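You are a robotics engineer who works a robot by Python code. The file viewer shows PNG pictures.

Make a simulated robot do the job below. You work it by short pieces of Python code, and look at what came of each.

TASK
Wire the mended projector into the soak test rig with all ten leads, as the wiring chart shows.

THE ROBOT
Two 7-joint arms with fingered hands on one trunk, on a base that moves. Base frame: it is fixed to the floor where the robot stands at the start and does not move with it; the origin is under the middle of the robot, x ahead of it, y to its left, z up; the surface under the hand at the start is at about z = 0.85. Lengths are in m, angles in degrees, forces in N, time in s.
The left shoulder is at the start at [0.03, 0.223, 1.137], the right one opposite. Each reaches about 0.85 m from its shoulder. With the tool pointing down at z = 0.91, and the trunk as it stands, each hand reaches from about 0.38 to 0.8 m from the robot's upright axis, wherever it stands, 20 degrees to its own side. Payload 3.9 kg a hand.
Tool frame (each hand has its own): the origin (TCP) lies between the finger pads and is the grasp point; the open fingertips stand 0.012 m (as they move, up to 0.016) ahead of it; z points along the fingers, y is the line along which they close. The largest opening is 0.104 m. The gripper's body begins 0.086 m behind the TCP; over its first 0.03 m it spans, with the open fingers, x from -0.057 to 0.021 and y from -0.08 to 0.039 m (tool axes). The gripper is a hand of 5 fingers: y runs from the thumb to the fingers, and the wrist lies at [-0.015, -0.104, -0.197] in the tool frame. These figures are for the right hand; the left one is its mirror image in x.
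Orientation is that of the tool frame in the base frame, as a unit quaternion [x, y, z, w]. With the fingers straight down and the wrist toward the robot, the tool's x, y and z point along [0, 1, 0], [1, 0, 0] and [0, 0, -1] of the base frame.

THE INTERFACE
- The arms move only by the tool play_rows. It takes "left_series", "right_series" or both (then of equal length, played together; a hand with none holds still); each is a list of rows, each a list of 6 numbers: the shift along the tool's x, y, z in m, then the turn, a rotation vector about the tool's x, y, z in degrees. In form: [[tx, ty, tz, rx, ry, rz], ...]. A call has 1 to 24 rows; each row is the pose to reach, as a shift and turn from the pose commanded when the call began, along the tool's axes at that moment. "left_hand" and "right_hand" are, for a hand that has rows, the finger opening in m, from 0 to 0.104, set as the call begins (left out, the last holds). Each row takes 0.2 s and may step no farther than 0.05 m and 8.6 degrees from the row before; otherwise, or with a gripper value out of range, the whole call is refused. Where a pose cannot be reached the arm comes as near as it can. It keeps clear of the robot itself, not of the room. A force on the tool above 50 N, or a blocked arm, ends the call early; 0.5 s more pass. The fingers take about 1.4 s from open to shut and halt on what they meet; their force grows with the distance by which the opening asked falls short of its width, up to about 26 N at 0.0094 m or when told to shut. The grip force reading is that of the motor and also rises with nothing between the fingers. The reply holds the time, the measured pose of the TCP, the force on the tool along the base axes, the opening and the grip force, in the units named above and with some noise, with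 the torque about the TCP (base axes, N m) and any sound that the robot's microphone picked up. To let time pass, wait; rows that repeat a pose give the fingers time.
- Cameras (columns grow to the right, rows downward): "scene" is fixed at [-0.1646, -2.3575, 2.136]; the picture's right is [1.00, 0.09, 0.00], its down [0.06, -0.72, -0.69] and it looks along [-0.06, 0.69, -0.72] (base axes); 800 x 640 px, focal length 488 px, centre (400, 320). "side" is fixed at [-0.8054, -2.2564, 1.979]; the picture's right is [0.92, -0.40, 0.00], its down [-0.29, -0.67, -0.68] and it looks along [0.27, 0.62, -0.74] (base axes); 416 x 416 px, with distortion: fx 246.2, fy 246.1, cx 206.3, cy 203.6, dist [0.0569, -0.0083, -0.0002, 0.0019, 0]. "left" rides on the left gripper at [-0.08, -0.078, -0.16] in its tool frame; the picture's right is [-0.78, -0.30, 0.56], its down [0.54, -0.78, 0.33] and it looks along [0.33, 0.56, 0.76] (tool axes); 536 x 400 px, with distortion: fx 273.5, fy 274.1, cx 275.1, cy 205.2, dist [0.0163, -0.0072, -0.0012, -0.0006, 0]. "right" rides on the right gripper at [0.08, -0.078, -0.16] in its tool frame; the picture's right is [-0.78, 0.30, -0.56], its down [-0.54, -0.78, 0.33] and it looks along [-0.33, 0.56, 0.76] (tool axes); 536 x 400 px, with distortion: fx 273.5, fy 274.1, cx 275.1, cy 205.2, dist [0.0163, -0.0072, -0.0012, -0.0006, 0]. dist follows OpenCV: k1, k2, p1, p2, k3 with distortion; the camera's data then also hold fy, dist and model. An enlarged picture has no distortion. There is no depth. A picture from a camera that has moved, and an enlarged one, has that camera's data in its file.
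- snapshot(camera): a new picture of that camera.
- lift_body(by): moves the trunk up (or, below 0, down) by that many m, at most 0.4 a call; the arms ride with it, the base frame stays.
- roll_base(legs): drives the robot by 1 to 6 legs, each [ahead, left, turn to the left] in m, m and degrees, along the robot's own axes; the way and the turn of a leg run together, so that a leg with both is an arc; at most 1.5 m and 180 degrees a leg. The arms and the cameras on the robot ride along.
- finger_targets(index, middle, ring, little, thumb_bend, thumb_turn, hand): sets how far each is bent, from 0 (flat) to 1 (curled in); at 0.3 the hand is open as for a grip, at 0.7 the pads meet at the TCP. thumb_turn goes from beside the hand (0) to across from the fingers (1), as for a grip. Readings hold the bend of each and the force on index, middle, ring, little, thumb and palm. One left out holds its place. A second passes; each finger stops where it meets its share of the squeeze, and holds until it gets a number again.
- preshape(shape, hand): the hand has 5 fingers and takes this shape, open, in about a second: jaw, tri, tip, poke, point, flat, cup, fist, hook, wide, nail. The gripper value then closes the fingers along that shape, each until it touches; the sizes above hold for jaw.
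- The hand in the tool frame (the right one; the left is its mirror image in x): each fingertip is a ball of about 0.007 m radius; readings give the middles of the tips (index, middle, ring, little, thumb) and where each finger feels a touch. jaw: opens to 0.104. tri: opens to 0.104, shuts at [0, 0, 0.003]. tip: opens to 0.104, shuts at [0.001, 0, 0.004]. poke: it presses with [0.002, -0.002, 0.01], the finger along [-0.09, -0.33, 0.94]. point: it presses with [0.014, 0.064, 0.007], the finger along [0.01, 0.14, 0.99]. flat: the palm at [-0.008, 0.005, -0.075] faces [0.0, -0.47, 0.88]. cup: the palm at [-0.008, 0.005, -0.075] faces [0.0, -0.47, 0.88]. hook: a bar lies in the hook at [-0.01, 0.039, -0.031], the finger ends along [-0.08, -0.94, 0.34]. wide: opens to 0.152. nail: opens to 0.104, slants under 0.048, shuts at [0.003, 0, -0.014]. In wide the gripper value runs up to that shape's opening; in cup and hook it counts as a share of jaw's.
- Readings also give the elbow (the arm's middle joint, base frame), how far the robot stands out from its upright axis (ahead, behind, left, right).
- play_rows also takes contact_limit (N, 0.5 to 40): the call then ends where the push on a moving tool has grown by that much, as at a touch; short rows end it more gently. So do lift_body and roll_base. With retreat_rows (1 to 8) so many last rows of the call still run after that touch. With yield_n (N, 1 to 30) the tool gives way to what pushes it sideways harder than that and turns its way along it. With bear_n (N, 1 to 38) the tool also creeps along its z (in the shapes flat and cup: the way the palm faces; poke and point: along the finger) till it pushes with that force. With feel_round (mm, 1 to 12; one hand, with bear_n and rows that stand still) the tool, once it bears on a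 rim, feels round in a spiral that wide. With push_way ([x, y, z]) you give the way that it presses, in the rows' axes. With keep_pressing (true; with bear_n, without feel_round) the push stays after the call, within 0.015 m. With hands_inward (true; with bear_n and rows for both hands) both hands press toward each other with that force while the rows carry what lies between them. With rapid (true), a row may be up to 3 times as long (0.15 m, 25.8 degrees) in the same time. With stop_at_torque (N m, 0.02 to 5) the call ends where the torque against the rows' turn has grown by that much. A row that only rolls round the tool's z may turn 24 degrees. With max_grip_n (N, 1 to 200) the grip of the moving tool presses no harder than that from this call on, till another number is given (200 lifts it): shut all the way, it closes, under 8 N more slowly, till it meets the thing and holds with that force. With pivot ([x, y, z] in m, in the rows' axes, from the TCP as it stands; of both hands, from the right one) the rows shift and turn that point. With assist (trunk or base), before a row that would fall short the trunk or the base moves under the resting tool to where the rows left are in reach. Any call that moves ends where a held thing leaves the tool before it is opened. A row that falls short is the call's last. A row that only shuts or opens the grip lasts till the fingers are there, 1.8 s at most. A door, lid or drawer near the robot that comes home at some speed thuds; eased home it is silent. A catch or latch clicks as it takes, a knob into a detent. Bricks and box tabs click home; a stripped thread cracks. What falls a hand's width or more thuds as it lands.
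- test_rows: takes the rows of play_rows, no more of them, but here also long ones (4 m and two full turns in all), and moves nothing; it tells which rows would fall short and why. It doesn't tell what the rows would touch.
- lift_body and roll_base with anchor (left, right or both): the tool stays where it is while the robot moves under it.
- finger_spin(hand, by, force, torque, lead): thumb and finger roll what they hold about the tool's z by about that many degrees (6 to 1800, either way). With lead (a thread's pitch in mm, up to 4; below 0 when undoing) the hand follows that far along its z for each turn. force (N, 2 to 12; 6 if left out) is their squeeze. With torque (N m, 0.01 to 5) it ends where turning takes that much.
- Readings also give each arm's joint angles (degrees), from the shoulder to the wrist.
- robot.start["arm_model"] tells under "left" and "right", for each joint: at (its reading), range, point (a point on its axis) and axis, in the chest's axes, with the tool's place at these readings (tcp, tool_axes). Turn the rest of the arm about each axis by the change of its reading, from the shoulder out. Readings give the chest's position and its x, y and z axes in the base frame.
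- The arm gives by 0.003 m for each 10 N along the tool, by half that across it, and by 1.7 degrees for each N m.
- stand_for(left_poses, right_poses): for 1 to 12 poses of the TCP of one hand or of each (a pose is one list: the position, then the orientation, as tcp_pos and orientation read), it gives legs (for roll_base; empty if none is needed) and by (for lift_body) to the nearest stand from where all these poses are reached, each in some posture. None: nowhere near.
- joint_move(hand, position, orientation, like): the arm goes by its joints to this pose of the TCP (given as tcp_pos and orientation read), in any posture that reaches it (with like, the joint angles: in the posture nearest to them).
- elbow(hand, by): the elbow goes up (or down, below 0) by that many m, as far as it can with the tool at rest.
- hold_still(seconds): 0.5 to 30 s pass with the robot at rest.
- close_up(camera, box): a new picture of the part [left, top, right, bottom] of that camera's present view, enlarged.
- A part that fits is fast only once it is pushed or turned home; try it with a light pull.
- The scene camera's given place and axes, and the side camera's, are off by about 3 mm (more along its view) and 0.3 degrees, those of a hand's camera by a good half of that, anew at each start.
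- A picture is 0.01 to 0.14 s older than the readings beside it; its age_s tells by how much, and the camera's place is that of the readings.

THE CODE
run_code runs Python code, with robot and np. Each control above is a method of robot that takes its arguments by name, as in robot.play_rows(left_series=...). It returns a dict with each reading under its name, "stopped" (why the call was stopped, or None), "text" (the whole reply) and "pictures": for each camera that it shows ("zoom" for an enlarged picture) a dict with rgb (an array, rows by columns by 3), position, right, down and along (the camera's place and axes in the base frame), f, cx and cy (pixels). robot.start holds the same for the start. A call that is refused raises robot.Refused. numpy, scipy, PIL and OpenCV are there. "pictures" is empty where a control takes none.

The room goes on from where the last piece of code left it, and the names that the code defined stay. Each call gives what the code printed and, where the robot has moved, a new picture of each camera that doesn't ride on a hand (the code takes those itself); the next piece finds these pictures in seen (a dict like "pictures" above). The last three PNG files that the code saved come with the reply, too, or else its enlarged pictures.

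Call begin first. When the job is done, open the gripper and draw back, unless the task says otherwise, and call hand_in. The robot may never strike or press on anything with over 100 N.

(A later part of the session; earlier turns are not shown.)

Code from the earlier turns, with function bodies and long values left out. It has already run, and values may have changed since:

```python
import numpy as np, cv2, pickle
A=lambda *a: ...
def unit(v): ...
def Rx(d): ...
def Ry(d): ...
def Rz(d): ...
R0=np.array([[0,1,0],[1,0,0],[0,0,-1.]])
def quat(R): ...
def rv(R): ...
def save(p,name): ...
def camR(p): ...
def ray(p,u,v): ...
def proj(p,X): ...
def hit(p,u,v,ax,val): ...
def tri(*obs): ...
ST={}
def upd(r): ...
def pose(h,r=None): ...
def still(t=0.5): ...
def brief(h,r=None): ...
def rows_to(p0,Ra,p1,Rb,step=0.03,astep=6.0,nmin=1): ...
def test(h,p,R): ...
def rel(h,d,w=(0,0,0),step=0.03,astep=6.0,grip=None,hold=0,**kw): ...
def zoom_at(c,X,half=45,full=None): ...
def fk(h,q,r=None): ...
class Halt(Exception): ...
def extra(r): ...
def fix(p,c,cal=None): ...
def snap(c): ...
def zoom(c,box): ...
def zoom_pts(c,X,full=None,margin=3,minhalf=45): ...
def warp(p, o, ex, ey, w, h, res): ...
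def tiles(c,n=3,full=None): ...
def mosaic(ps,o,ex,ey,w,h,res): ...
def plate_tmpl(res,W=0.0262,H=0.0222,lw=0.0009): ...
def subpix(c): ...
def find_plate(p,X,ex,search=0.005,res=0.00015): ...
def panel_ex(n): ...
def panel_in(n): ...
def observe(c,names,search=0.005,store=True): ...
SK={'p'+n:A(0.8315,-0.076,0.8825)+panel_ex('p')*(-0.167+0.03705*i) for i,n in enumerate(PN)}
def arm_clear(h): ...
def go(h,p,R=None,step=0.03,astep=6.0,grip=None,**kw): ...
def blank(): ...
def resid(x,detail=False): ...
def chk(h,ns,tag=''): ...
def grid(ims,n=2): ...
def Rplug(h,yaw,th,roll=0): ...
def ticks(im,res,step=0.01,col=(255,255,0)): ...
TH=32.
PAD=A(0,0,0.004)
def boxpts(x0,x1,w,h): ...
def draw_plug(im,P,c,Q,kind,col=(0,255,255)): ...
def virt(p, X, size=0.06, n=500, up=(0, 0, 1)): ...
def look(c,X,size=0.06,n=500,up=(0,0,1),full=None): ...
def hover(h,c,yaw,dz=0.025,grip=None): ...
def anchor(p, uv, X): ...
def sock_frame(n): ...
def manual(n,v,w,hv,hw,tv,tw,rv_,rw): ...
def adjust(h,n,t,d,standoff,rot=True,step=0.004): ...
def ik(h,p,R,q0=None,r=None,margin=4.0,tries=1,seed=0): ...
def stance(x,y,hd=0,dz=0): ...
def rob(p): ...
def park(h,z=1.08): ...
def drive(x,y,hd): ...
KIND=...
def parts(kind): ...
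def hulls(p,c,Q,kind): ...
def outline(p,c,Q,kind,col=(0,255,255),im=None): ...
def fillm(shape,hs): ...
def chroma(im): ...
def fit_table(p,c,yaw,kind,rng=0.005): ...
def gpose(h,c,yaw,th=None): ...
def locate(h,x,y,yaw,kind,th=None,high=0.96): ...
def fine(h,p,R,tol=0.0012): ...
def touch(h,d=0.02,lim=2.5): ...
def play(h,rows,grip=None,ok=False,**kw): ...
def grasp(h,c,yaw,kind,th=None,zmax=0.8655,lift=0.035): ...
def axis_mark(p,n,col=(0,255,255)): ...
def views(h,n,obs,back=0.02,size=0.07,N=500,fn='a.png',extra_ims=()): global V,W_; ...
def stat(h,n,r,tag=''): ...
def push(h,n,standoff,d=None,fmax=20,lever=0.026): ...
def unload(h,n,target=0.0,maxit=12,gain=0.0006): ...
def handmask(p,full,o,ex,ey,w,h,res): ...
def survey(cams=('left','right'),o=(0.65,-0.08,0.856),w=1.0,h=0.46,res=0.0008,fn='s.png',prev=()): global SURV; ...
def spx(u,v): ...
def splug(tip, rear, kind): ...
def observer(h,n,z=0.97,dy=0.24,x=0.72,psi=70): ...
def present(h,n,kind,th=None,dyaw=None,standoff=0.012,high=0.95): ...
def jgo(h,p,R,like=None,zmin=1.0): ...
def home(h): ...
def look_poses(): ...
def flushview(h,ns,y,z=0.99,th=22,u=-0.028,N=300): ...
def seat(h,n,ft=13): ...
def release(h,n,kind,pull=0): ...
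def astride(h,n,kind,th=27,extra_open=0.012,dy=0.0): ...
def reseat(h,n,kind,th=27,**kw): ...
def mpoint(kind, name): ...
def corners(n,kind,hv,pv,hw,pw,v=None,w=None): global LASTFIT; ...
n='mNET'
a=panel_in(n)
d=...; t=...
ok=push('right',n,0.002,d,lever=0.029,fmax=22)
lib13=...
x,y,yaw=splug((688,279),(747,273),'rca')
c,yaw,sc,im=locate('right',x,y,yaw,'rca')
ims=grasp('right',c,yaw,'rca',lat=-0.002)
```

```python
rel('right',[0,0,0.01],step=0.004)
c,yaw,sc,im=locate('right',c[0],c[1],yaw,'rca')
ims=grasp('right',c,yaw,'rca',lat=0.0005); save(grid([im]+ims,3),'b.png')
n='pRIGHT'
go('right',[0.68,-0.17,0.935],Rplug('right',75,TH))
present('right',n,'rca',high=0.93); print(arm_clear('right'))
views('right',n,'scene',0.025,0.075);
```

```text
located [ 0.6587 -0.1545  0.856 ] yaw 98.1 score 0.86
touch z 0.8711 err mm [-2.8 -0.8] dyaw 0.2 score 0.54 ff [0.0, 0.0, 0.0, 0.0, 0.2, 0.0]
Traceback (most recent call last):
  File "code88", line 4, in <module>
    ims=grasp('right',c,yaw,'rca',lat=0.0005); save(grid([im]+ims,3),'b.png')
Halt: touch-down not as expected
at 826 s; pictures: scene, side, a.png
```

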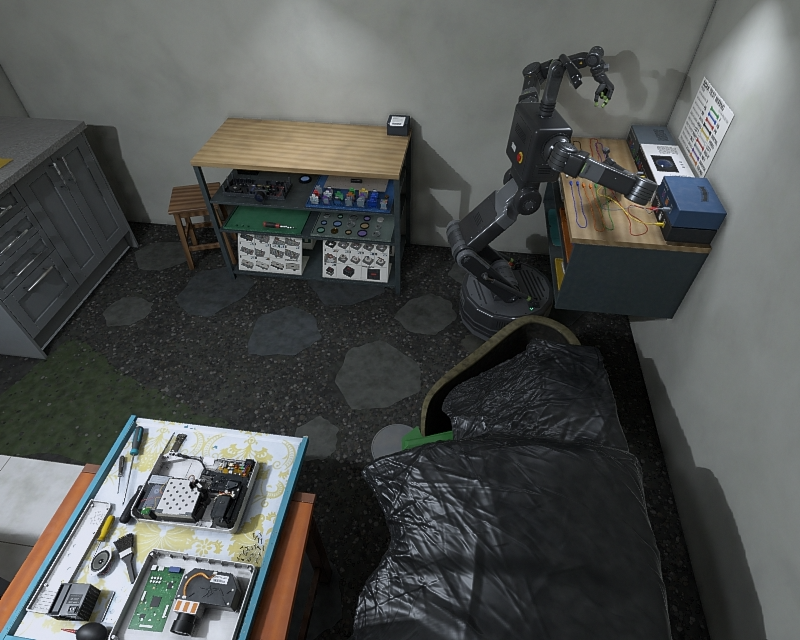

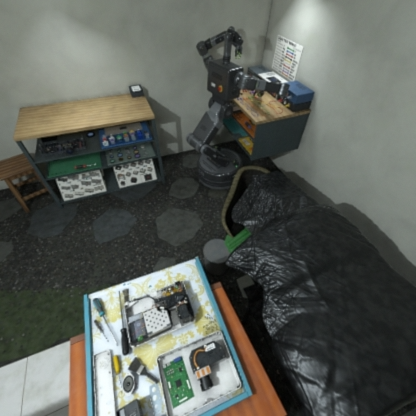

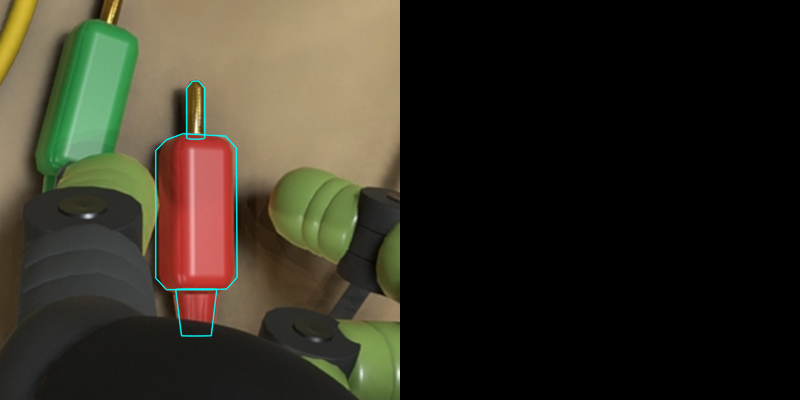

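```python
lib13=lib13.replace("lat=0.0):","lat=0.0,slide=0.0):").replace("g+=Rz(yaw)@A(0,lat,0)","g+=Rz(yaw)@A(-slide,lat,0)").replace("    r=touch(h); p,_=pose(h)\n","    r=touch(h); p,_=pose(h)\n    if slide and p[2]<zmax:\n        rel(h,[0,0,0.0015],step=0.002); rel(h,Rz(yaw)@A(slide,0,0),step=0.002,hold=1,contact_limit=4,ok=True); r=touch(h,0.008); p,_=pose(h)\n")
open('lib13.py','w').write(lib13); exec(lib13); KIND['net']=(0.027,0.014,0.011,0.013,0.0117,0.008)
rel('right',[0,0,0.01],step=0.004)
ims=grasp('right',c,yaw,'rca',slide=0.013); save(grid(ims,2),'b.png')
n='pRIGHT'
go('right',[0.68,-0.17,0.935],Rplug('right',75,TH))
present('right',n,'rca',high=0.93); print(arm_clear('right'))
views('right',n,'scene',0.025,0.075);
```

```text
touch z 0.8624 err mm [0.5 0.2] dyaw 1.1 score 0.65 ff [0.0, 0.1, 0.0, 0.0, 1.4, 0.0]
held gap 0.007 ff [10.9, 0.1, 0.1, 0.0, 11.1, 0.0] None
  !! off by 0.0035 m 0.2 deg
presented [88.7, -3.9, -104.6, 68.4, -115.8, 114.6, 9.5] 11.3 0.0077
{'stack': 0.196, 'proj': 0.139, 'table': 0.165, 'lwall': 0.464, 'fwall': 0.325}
at 856 s; pictures: scene, side, b.png, a.png
```

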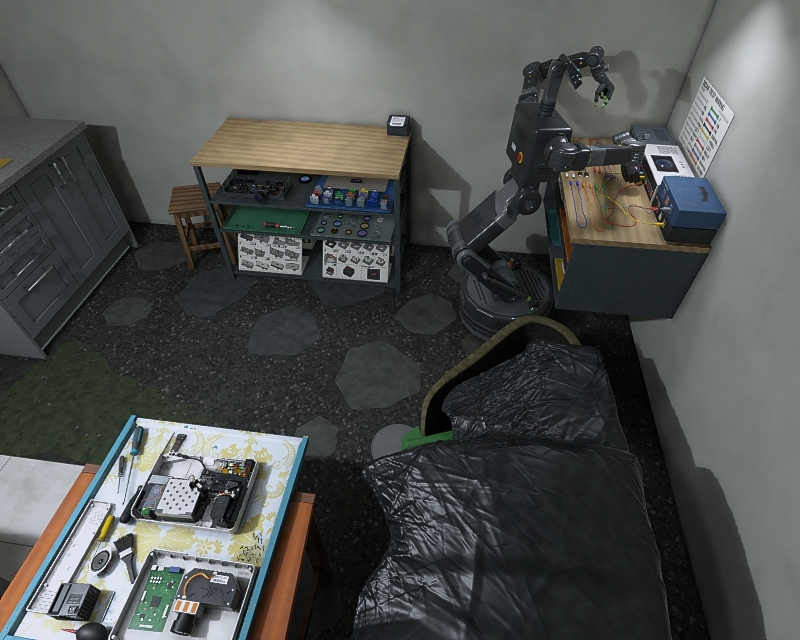

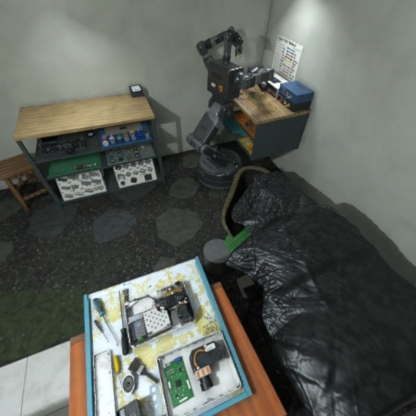

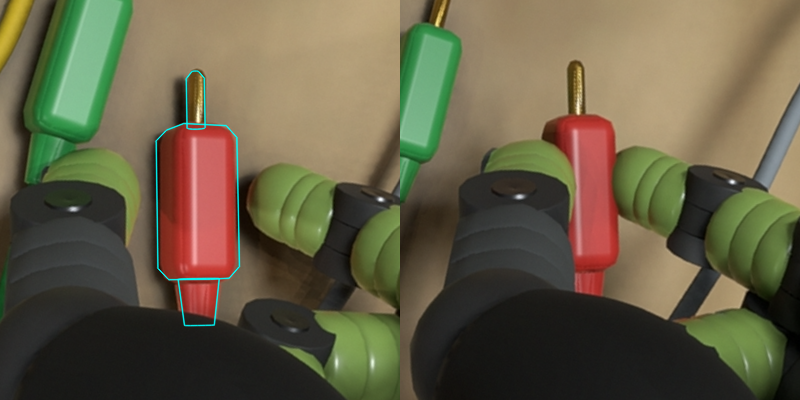

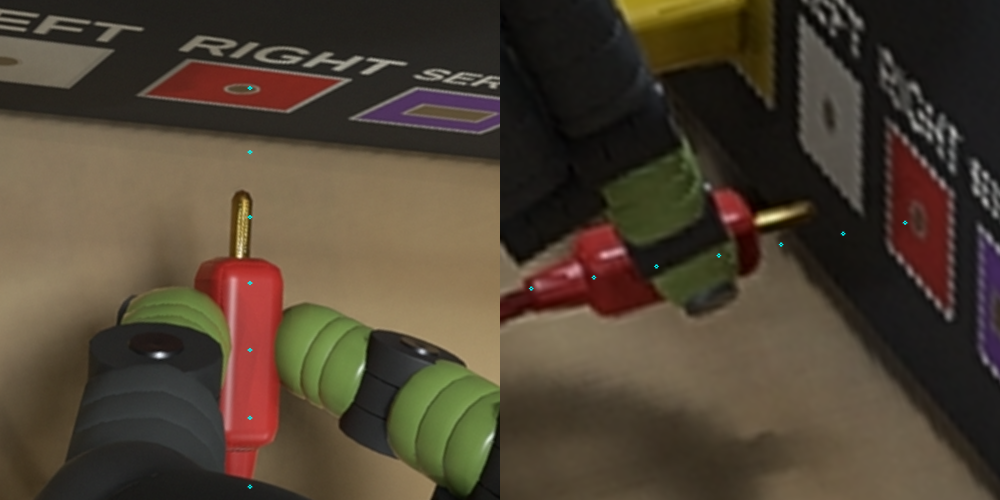

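```python
t,d=manual(n,V,W_,(242,89),(418,219),(242,191),(316,209),(234.5,430),(30,296))
a=panel_in(n)
adjust('right',n,t,unit(a+(d-a)*0.6),0.0035); still(); views('right',n,'scene',0.018,0.06);
```

```text
tip offset mm [-16.27   1.51   3.82] err [0.38, 0.38] yaw 1.1 pitch up 7.0
at 863 s; pictures: scene, side, a.png
```

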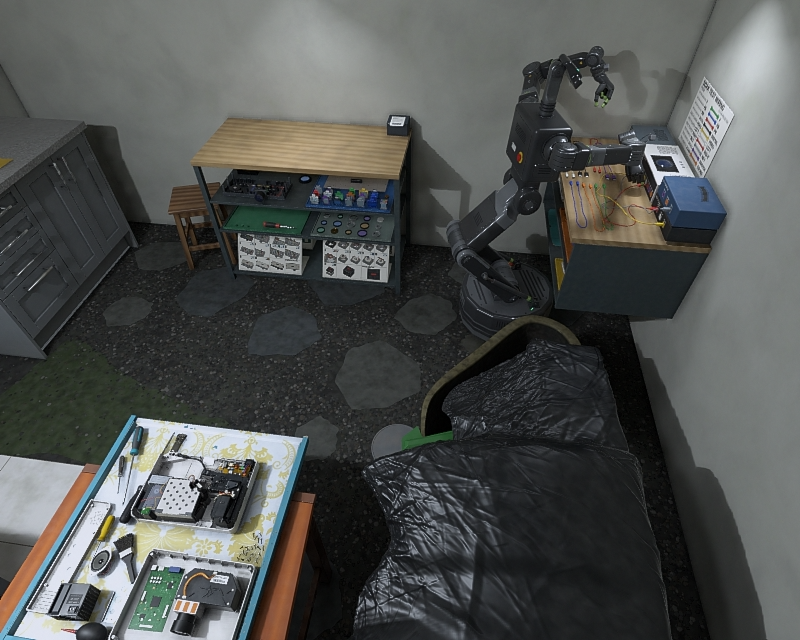

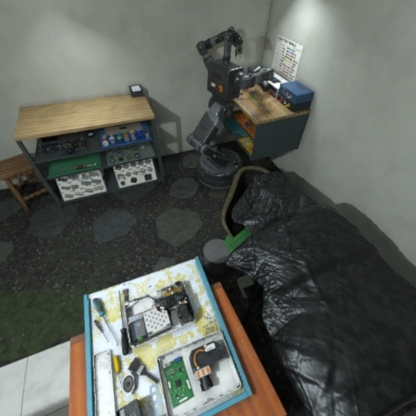

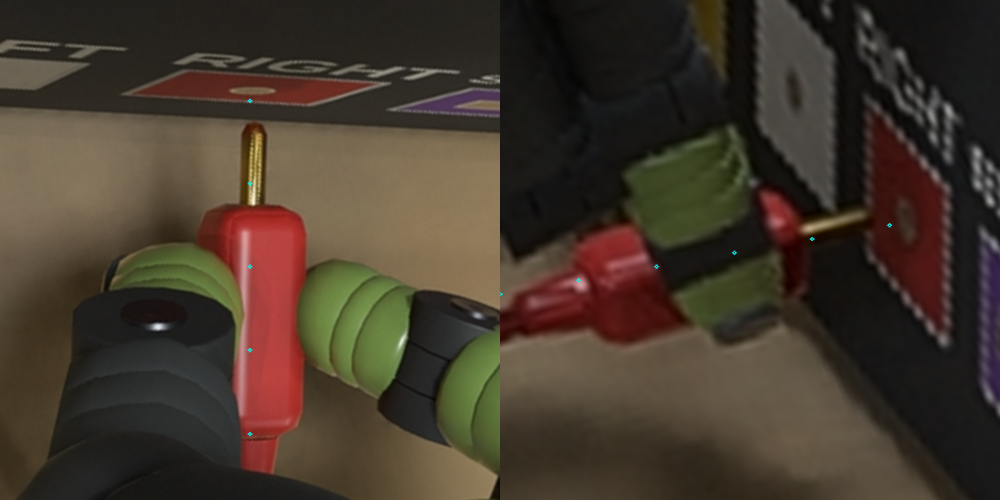

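```python
lib20=r'''
def finish(h,n,kind,t,d,obs,fmax=22,ft=14):
    a=panel_in(n); L=KIND[kind]
    adjust(h,n,t,d,0.002,rot=False)
    ok=push(h,n,0.002,d,lever=L[3]+0.016,fmax=fmax); print('snap',ok)
    if ok:
        seat(h,n,ft); im=release(h,n,kind)
        save(grid([im,look(h,SK[n]-a*0.008,0.04,400,up=a),look(obs,SK[n]-a*0.02,0.07,400)],3),'a.png')
    else: views(h,n,obs,0.02,0.07)
    return ok
'''
open('lib20.py','w').write(lib20); exec(lib20)
t,d=manual(n,V,W_,(253,91),(406,221),(254,123),(377,215),(249,420),(20,312))
if finish('right',n,'rca',t,d,'scene'):
    go('right',[0.72,-0.24,1.03],Rplug('right',40,22)); home('right'); drive(0.25,-0.25,0); still(); survey()
```

```text
tip offset mm [-3.83  0.35  1.29] err [0.21, 0.21] yaw 1.1 pitch up 5.0
   enter [-20.8  -1.1   4.7] F [-2.1 -0.9  0.1] grip 19.3 0.0073
   level [-20.3  -0.8   6.4] F [-2.5 -0.9  0.3] grip 24.3 0.0069
   push [-18.7  -1.4   6.3] F [-4.9 -0.5 -0.5] grip 24.2 0.0069
   push [-18.1  -1.2   7.5] F [-6.9 -1.7  0. ] grip 24.4 0.0069
   push [-15.5  -2.4   7.2] F [-9.7 -1.   0.6] grip 25.4 0.0067
  >> heard: snap
   push [-12.2  -1.    6.6] F [-8.2 -0.9  0.1] grip 25.1 0.0067
   seat [-11.9  -0.8   6.5] F [-10.1  -2.   -0.2] grip 26.0 0.0067
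   seat [-11.1  -0.5   7.9] F [-13.9  -1.5  -0.4] grip 26.0 0.0067
snap True
   seated [-11.1  -0.6   7.9] F [-14.3  -1.5  -0.2] grip 26.0 0.0067
   at -2.0 N: [-13.6  -0.7   6.7] [-1.5  0.7 -1.6]
base [0.247, -0.2474, 0.4]
at 896 s; pictures: scene, side, a.png, s.png
```

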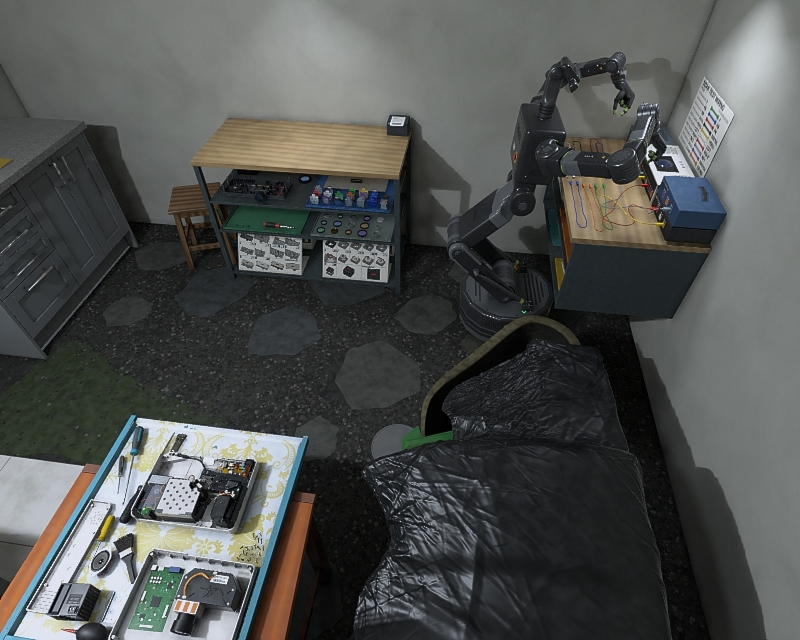

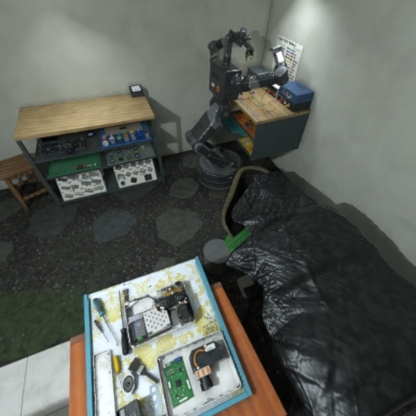

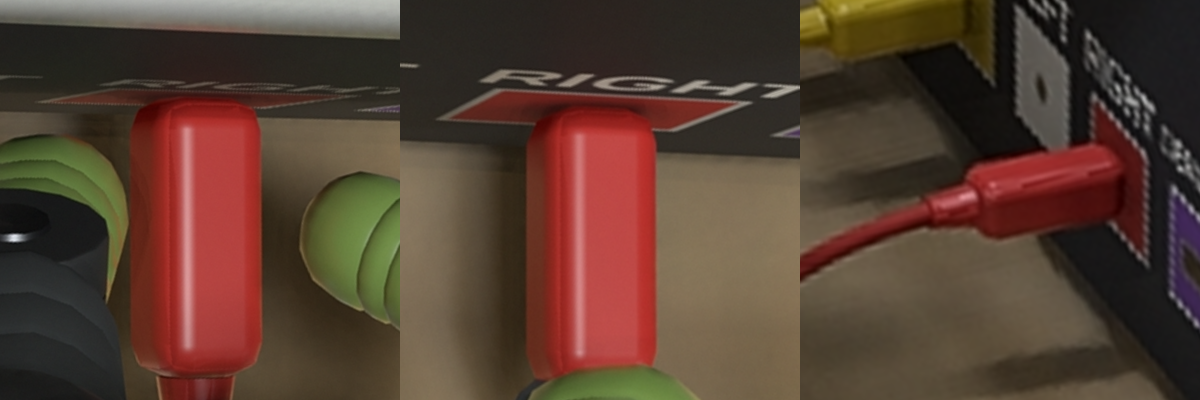

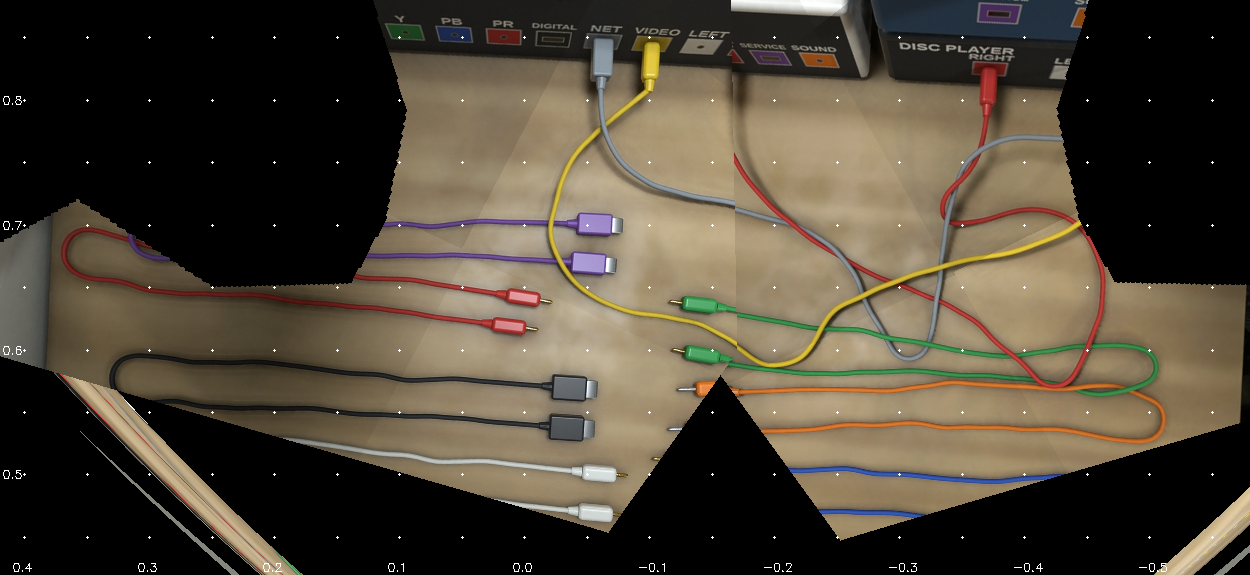

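```python
x,y,yaw=splug((623,226),(567,223),'usb'); print(x,y,yaw)
c,yaw,sc,im=locate('left',x,y,yaw,'usb')
w=look('right',c,0.07,400); save(grid([im,outline(w,c,Rz(yaw),'usb')]),'a.png'); print(ST['left_joint angles'])
```

```text
0.7000267473606858 -0.055900715933864954 -93.06648550112598
located [ 0.6998 -0.0548  0.8545] yaw -92.4 score 0.89
[81.5, 74.2, -96.3, 122.8, -120.4, 31.0, -110.2]
at 900 s; pictures: scene, side, a.png
```

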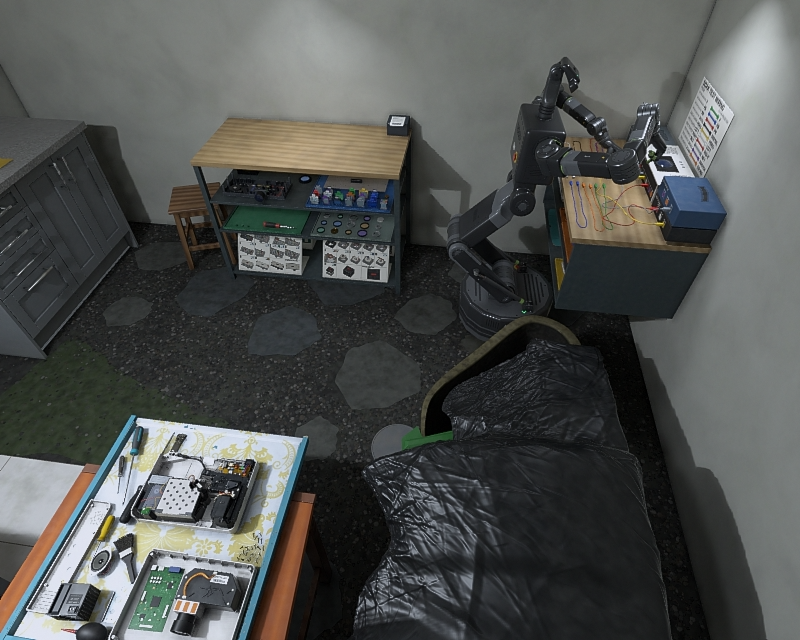

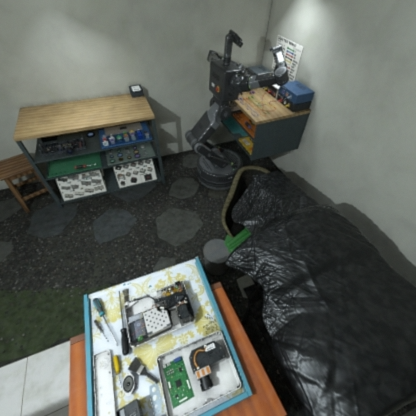

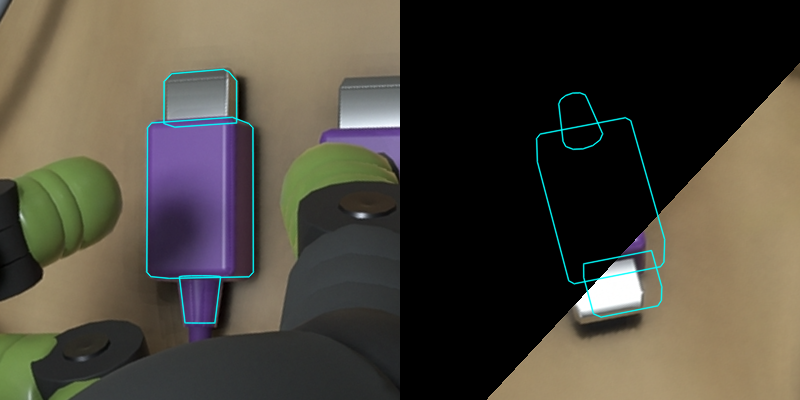

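```python
lib21=r'''
KIND['net']=(0.027,0.014,0.011,0.013,0.0117,0.008)
def grasp(h,c,yaw,kind,th=None,zmax=0.8655,lift=0.035,lat=0.0,slide=0.0,op=None):
    def aim(): 
        g,R=gpose(h,c,yaw,th); g[2]=0.863; return g+Rz(yaw)@A(-slide,lat,0),R
    g,R=aim(); H=KIND[kind][2]+0.003
    go(h,g+A(0,0,H+0.01),R,step=0.01,grip=op); go(h,g+A(0,0,H),R,step=0.005); still()
    v=look(h,c,0.07,400,up=Rz(yaw)@A(1,0,0)); c2,y2,sc=fit_table(v,c,yaw,kind,0.002)
    if sc>0.35 and np.linalg.norm(c2-c)<0.004: c=c2
    g,R=aim(); fine(h,g+A(0,0,H),R,0.0008)
    r=touch(h); p,_=pose(h)
    if slide and p[2]<zmax:
        rel(h,[0,0,0.0015],step=0.002); rel(h,Rz(yaw)@A(slide,0,0),step=0.002,hold=1,contact_limit=4,ok=True); r=touch(h,0.008); p,_=pose(h)
    v=look(h,c,0.07,400,up=Rz(yaw)@A(1,0,0)); c,yaw2,sc=fit_table(v,c,yaw,kind,0.003)
    g,_=gpose(h,c,yaw,th); e=Rz(-yaw)@(g-p); ims=[outline(v,c,Rz(yaw2),kind)]
    print('touch z %.4f err mm %s dyaw %.1f score %.2f ff %s'%(p[2],np.round(e[:2]*1000,1),yaw2-yaw,sc,ST[h+'_finger forces']))
    if p[2]>zmax or not r['stopped'] or sc<0.45:
        save(grid(ims,1),'a.png'); raise Halt('touch-down not as expected')
    if abs(e[0])>0.0015 or abs(e[1])>0.002 or abs(yaw2-yaw)>3.5:
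        rel(h,[0,0,0.002],step=0.003); rel(h,Rz(yaw)@A(e[0],e[1],0),(0,0,yaw2-yaw),step=0.002,astep=2,hold=1); touch(h,0.008)
        print('  again z %.4f'%pose(h)[0][2])
    play(h,[[0]*6]*4,0.0,max_grip_n=200)
    r=rel(h,[0,0,lift],step=0.006,ok=True); still()
    print('held gap',ST[h+'_finger_gap'],'ff',ST[h+'_finger forces'],r['stopped'])
    p,R=pose(h); ims.append(look(h,p+R@PAD,0.07,400,up=Rz(yaw)@A(1,0,0))['rgb'])
    save(grid(ims),'b.png')
    if ST[h+'_finger forces'][0]<3: raise Halt('no hold')
    return ims
'''
open('lib21.py','w').write(lib21); exec(lib21)
ims=grasp('left',c,yaw,'usb',op=0.0215)
p,R=pose('left'); save(grid(ims+[look('scene',p,0.08,400)],3),'b.png')
```

```text
touch z 0.8620 err mm [2.1 0. ] dyaw 0.1 score 0.90 ff [0.0, 0.1, 0.0, 0.0, 1.0, 0.0]
  again z 0.8622
held gap 0.0146 ff [10.4, 0.0, 0.0, 0.0, 10.3, 0.1] None
at 912 s; pictures: scene, side, b.png
```

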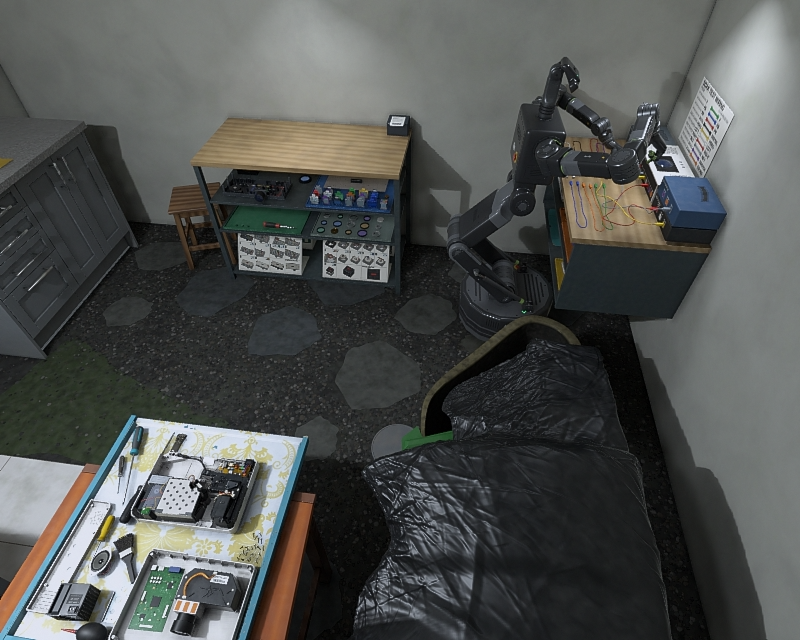

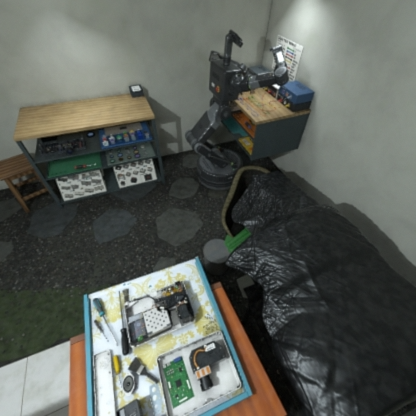

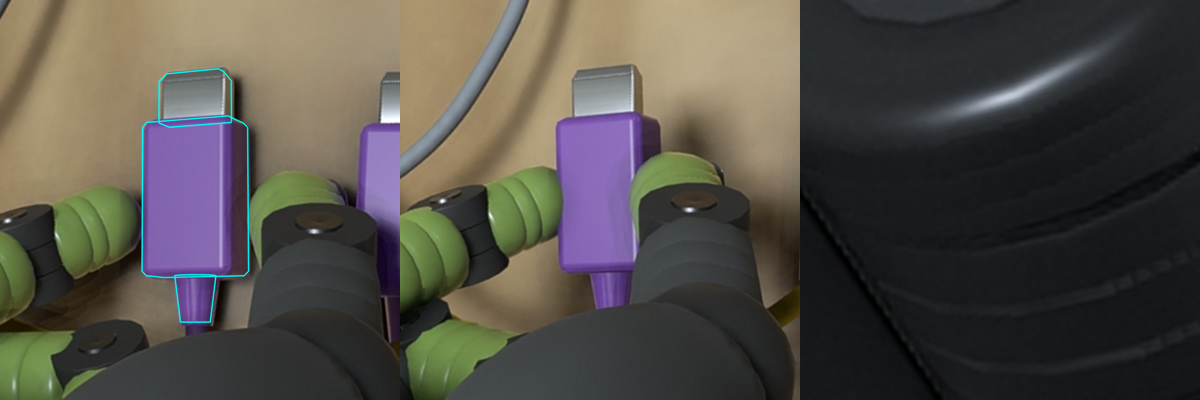

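```python
n='pSERVICE'
observer('right',n,z=1.0,dy=0.28,x=0.69,psi=70); print(ST['right_joint angles'],arm_clear('right'))
go('left',[0.70,-0.10,0.925],Rplug('left',-75,TH)); go('left',[0.72,-0.18,0.93],Rplug('left',-35,TH))
present('left',n,'usb',high=0.925); print(arm_clear('left'))
views('left',n,'right',0.028,0.08);
```

```text
observer: right hand would fall short: row 4, 5, 6 (row 4: joint 7 at its end (1 is at the shoulder); short by 0.011 m and 6.0 degrees; another posture of the arm reaches the last pose; with assist the robot looks for a place from which the rows are in reach)
Traceback (most recent call last):
  File "code94", line 3, in <module>
    observer('right',n,z=1.0,dy=0.28,x=0.69,psi=70); print(ST['right_joint angles'],arm_clear('right'))
    ~~~~~~~~^^^^^^^^^^^^^^^^^^^^^^^^^^^^^^^^^^^^^^^
Halt: observer pose
at 912 s; pictures: scene, side
```

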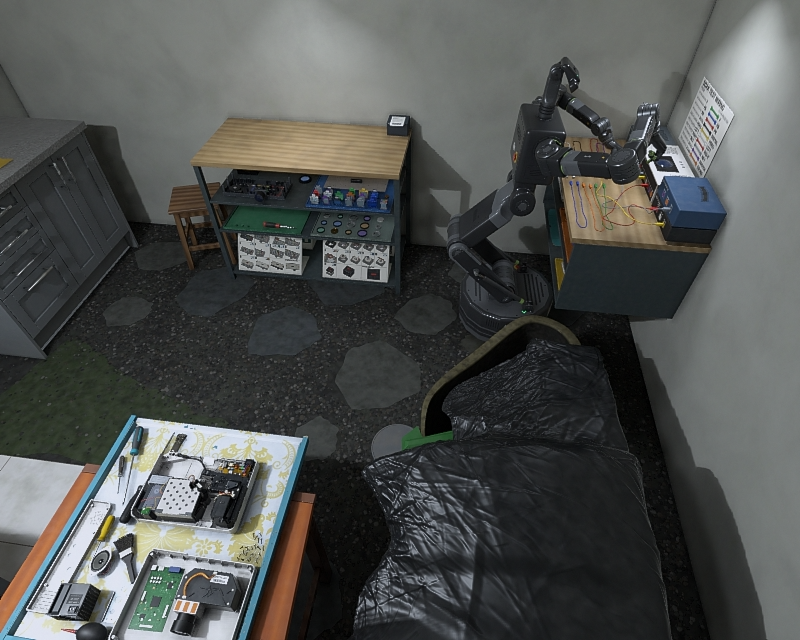

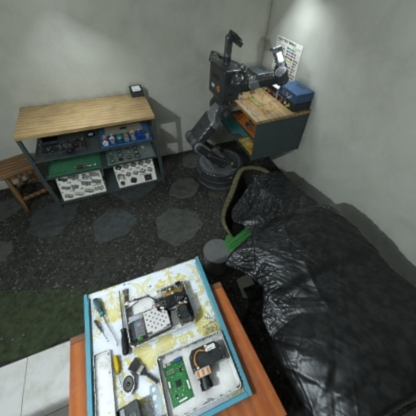

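```python
lib22=r'''
def observer(h,n,z=0.97,dy=0.24,x=0.72,psi=70,pitch=30):
    s=1 if h=='left' else -1; S=SK[n]
    R=Rz(-s*psi)@Ry(-pitch)@R0; p=A(x,S[1]+s*dy,z); p0,Ra=pose(h)
    if np.linalg.norm(p0-p)<0.12 and np.linalg.norm(rv(Ra.T@R))<25: go(h,p,R); return
    if p0[2]<1.02: go(h,[min(p0[0],0.74),p0[1],1.03])
    pu=p+A(-0.01,0,max(0.03,1.045-z)); err=None
    for like in ([110,45,-120,110,-140,-15,-95],[100,50,-100,110,-110,-10,-120],[120,40,-130,110,-150,-30,-90],[90,60,-80,110,-90,20,-140]):
        try: jgo(h,pu,R,like); err=None; break
        except Halt as e:
            err=e
            if 'jgo' not in str(e): raise
    if err: raise err
    go(h,p,R)
'''
open('lib22.py','w').write(lib22); exec(lib22)
observer('right',n,z=1.0,dy=0.28,x=0.69,psi=70); print(ST['right_joint angles'],arm_clear('right'))
go('left',[0.70,-0.10,0.925],Rplug('left',-75,TH)); go('left',[0.72,-0.18,0.93],Rplug('left',-35,TH))
present('left',n,'usb',high=0.925); print(arm_clear('left'))
views('left',n,'right',0.028,0.08);
```

```text
Traceback (most recent call last):
  File "code95", line 18, in <module>
    observer('right',n,z=1.0,dy=0.28,x=0.69,psi=70); print(ST['right_joint angles'],arm_clear('right'))
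    ~~~~~~~~^^^^^^^^^^^^^^^^^^^^^^^^^^^^^^^^^^^^^^^
Halt: jgo: no ik
at 912 s; pictures: none, as the robot has not moved
```

```python
for pp,psi,pitch in [((0.68,-0.484,1.045),70,30),((0.68,-0.484,1.045),55,25),((0.70,-0.47,1.03),60,15),((0.72,-0.35,1.0),70,30)]:
    R=Rz(psi)@Ry(-pitch)@R0; sols=[]
    for sd in range(7):
        q0=np.random.RandomState(sd).uniform([40,20,-130,90,-160,-60,-160],[140,70,-40,120,160,60,160])
        e,q=ik('right',A(pp),R,q0)
        if e<1: sols.append(np.round(q).astype(int).tolist()+[round(fk('right',q)[0][3][2],2)])
    print(pp,psi,pitch,sols)
```

```text
(0.68, -0.484, 1.045) 70 30 [[103, 80, -100, 107, -30, 47, 113, np.float64(1.16)], [108, 80, -105, 107, 151, -47, -68, np.float64(1.17)], [59, 77, -49, 107, 137, -53, -57, np.float64(1.12)], [99, 80, -94, 107, -31, 48, 114, np.float64(1.16)]]
(0.68, -0.484, 1.045) 55 25 [[81, 84, -72, 118, 121, -39, -33, np.float64(1.15)], [113, 84, -106, 118, 125, -36, -37, np.float64(1.17)], [79, 83, -69, 118, 120, -39, -33, np.float64(1.15)], [99, 84, -92, 118, -57, 37, 145, np.float64(1.16)], [-13, 124, 0, 118, -160, -25, -101, np.float64(1.32)]]
(0.7, -0.47, 1.03) 60 15 [[108, 73, -101, 111, 121, -45, -33, np.float64(1.18)], [128, 71, -124, 111, 129, -39, -38, np.float64(1.22)], [74, 71, -60, 111, 110, -55, -26, np.float64(1.12)], [111, 73, -104, 111, -58, 44, 147, np.float64(1.19)]]
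(0.72, -0.35, 1.0) 70 30 [[123, 52, -137, 108, 16, 22, 76, np.float64(1.25)], [127, 49, -143, 108, -153, -23, -114, np.float64(1.27)], [127, 49, -143, 108, -153, -23, -114, np.float64(1.27)], [106, 59, -113, 108, 155, -23, -69, np.float64(1.19)], [62, 56, -56, 108, 111, -42, -37, np.float64(1.06)], [101, 60, -106, 108, -33, 24, 118, np.float64(1.17)], [125, 51, -139, 108, -160, -22, -107, np.float64(1.26)]]
at 912 s; pictures: none, as the robot has not moved
```

```python
lib23=r'''
def away():
    hd=ST['robot x, y, heading'][2]; p,R=pose('right')
    if p[2]<1.02: go('right',[min(p[0],0.74),p[1],1.03],R)
    jgo('right',rob([0.12,-0.68,1.05]),Rz(hd-70)@Ry(-5)@R0,[110,105,-90,110,-95,70,-110])
'''
open('lib23.py','w').write(lib23); exec(lib23)
away(); print(ST['right_joint angles'],ST['right_elbow'])
go('left',[0.70,-0.10,0.925],Rplug('left',-75,TH)); go('left',[0.72,-0.18,0.93],Rplug('left',-35,TH))
present('left',n,'usb',high=0.925); print(arm_clear('left'))
views('left',n,'scene',0.028,0.08);
```

```text
[95.3, 137.4, -74.1, 118.3, -115.5, 78.8, -129.7] [0.0479, -0.7075, 1.1521]
presented [94.9, 2.7, -111.0, 84.4, -118.1, 104.2, 3.4] 10.1 0.0155
{'stack': 0.123, 'proj': 0.143, 'table': 0.163, 'lwall': 0.441, 'fwall': 0.331}
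at 930 s; pictures: scene, side, a.png
```

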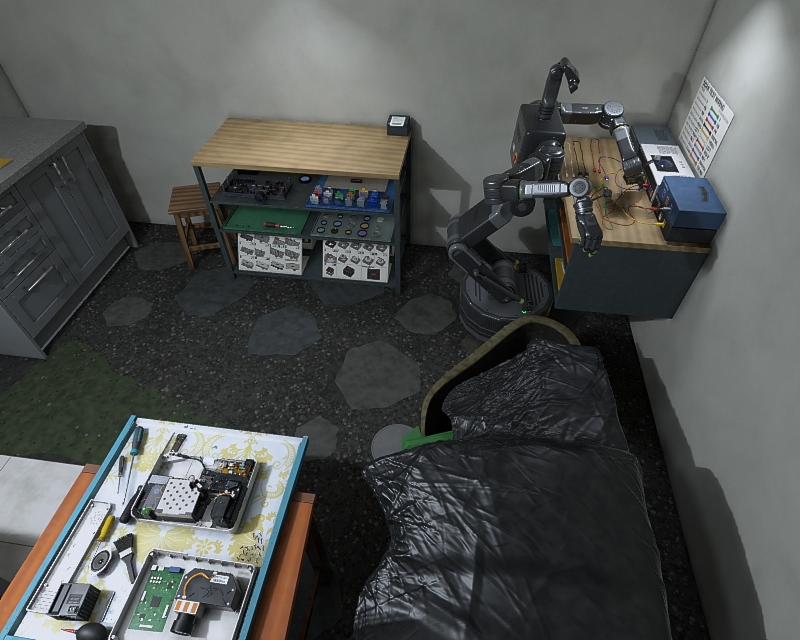

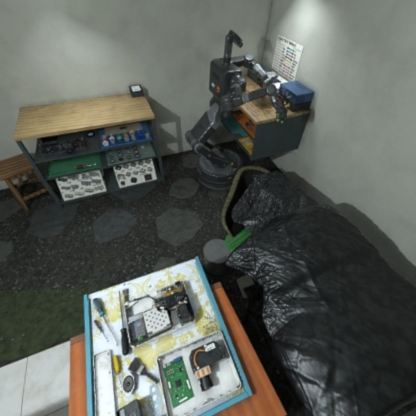

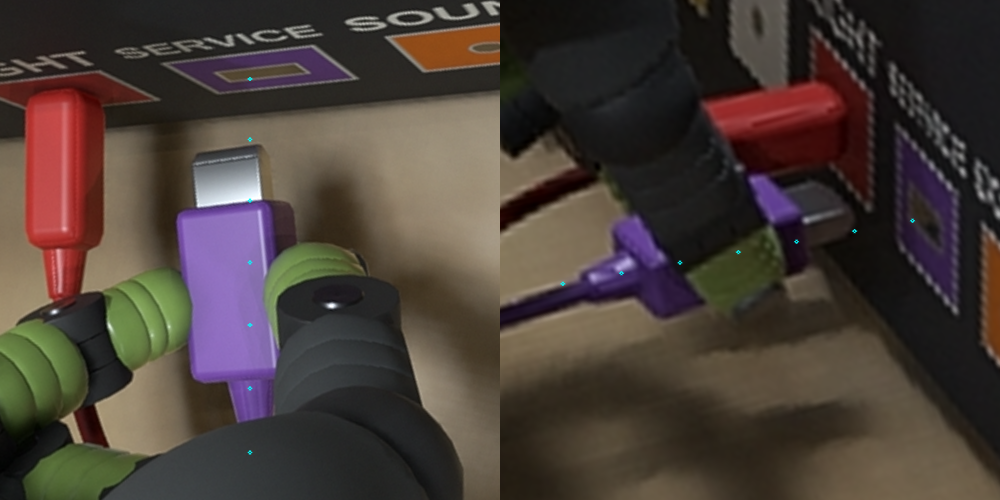

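```python
t,d,roll=corners(n,'usb',(262,71),dict(NLT=(193,163),NRT=(260,158),FLT=(178,214),FRT=(265,207),BLT=(191,381),BRT=(277,378)),(427,218),dict(NLT=(312,181),NRT=(349,208),FLT=(262,176),FRT=(303,212),BLT=(115,227),BRT=(160,268),BRB=(165,318)))
old=LASTFIT; a=panel_in(n)
adjust('left',n,t,unit(a+(d-a)*0.65),0.0035); still(); views('left',n,'scene',0.018,0.065);
```

```text
tip offset mm [-13.27   4.27   3.37] roll -4.1 pitch up 8.6 yaw 1.5 res 1.23
at 932 s; pictures: scene, side, a.png
```

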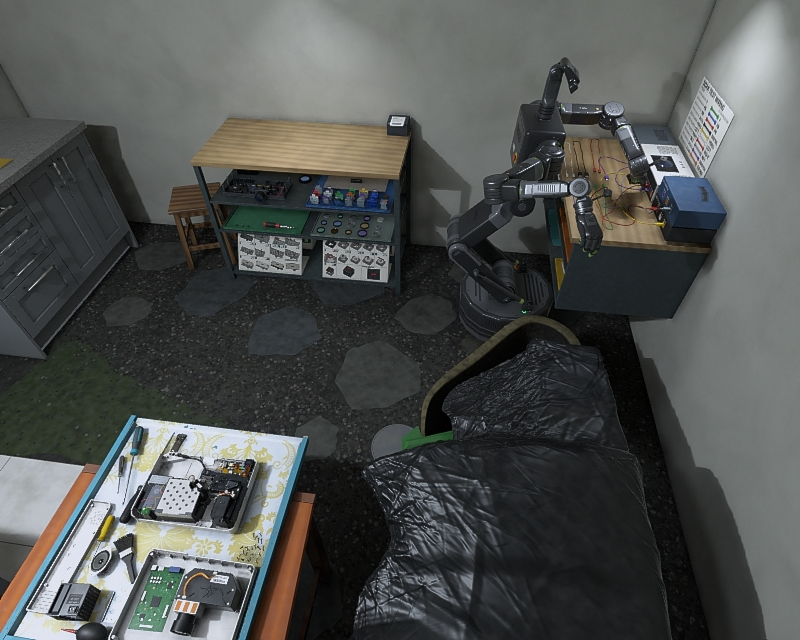

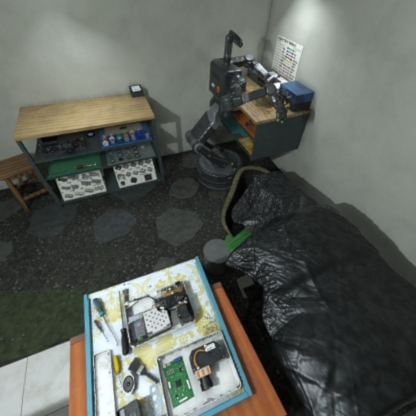

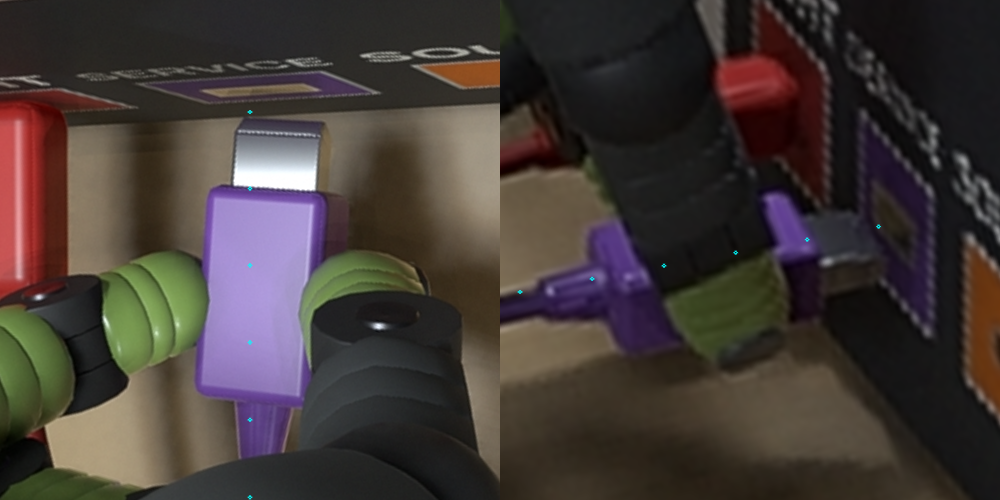

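```python
t,d,roll=corners(n,'usb',(259,87),dict(NLT=(236,132),NRT=(320,136),FLT=(208,190),FRT=(324,197),BLT=(196,392),BRT=(304,402)),(397,224),dict(NLT=(343,210),NRT=(377,253),FLT=(285,192),FRT=(322,252),BLT=(88,230),BRT=(122,290),BRB=(124,350)))
old=LASTFIT
adjust('left',n,t,unit(a+(d-a)*0.65),0.003); still(); brief('left'); views('left',n,'scene',0.018,0.065);
```

```text
tip offset mm [-4.65 -3.27 -0.23] roll 0.7 pitch up 2.9 yaw -5.9 res 0.7
left p [ 0.7948 -0.204   0.8901] rot [-19.  -20.3  91.2] F [0.4, -0.6, -1.5] T [-0.02, -0.03, -0.01] gap 0.0147 gf 11.4 ff [10.0, 0.0, 0.0, 0.0, 9.9, 0.0] stop None
at 933 s; pictures: scene, side, a.png
```

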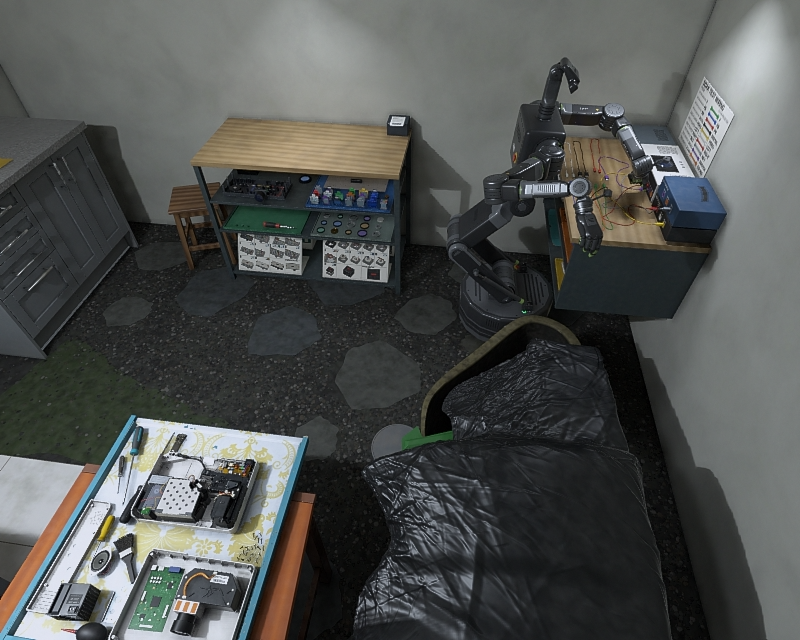

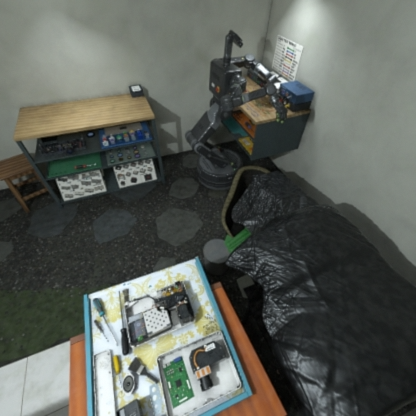

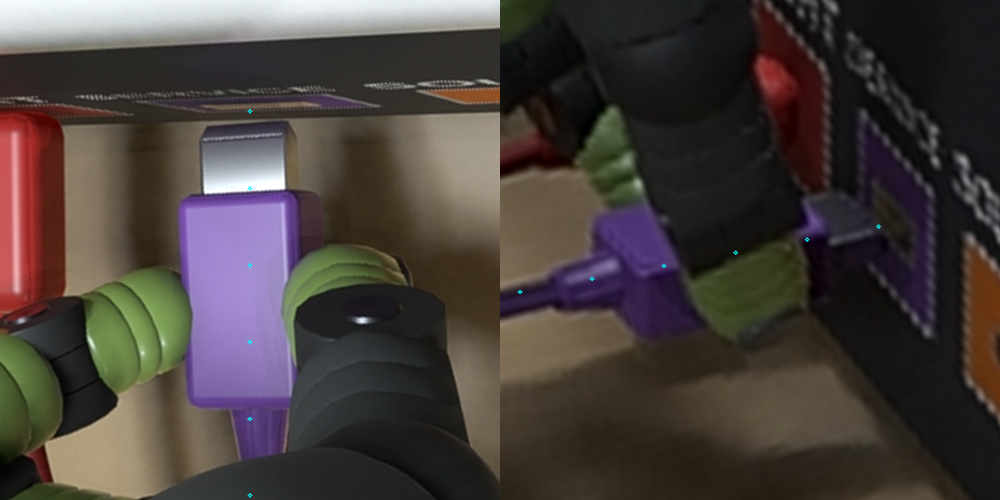

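```python
t,d,roll=corners(n,'usb',(258,105),dict(NLT=(202,139),NRT=(287,134),FLT=(180,201),FRT=(296,197),BLT=(188,404),BRT=(295,408)),(397,224),dict(NLT=(337,192),NRT=(378,232),BLT=(95,216),BRT=(140,272),BRB=(145,335)))
ok=finish('left',n,'usb',t,d,'scene',fmax=20)
```

```text
tip offset mm [-2.86  1.36 -0.27] roll -0.5 pitch up 0.3 yaw 1.0 res 0.67
   enter [-21.   -2.9   8.7] F [-3.  -0.5  0. ] grip 22.4 0.0139
   push [-19.6  -2.8   7.3] F [-6.5 -0.4  0.6] grip 24.4 0.0135
   push [-18.5  -2.8   8.3] F [-9.3  0.3  1.1] grip 25.0 0.0134
   push [-15.9  -2.5   7.4] F [-8.4 -0.4  1.6] grip 24.6 0.0134
  >> heard: snap
   push [-14.6  -2.7   7.6] F [-9.5 -0.9  1.3] grip 24.6 0.0134
   seat [-14.1  -3.    7.4] F [-13.1   0.7   1.8] grip 25.3 0.0135
snap True
   seated [-11.7  -3.8   7.4] F [-16.    1.3   0.7] grip 25.0 0.0134
   at -2.0 N: [-14.2  -2.8   7. ] [-2.1  0.5 -0.2]
at 951 s; pictures: scene, side, a.png
```

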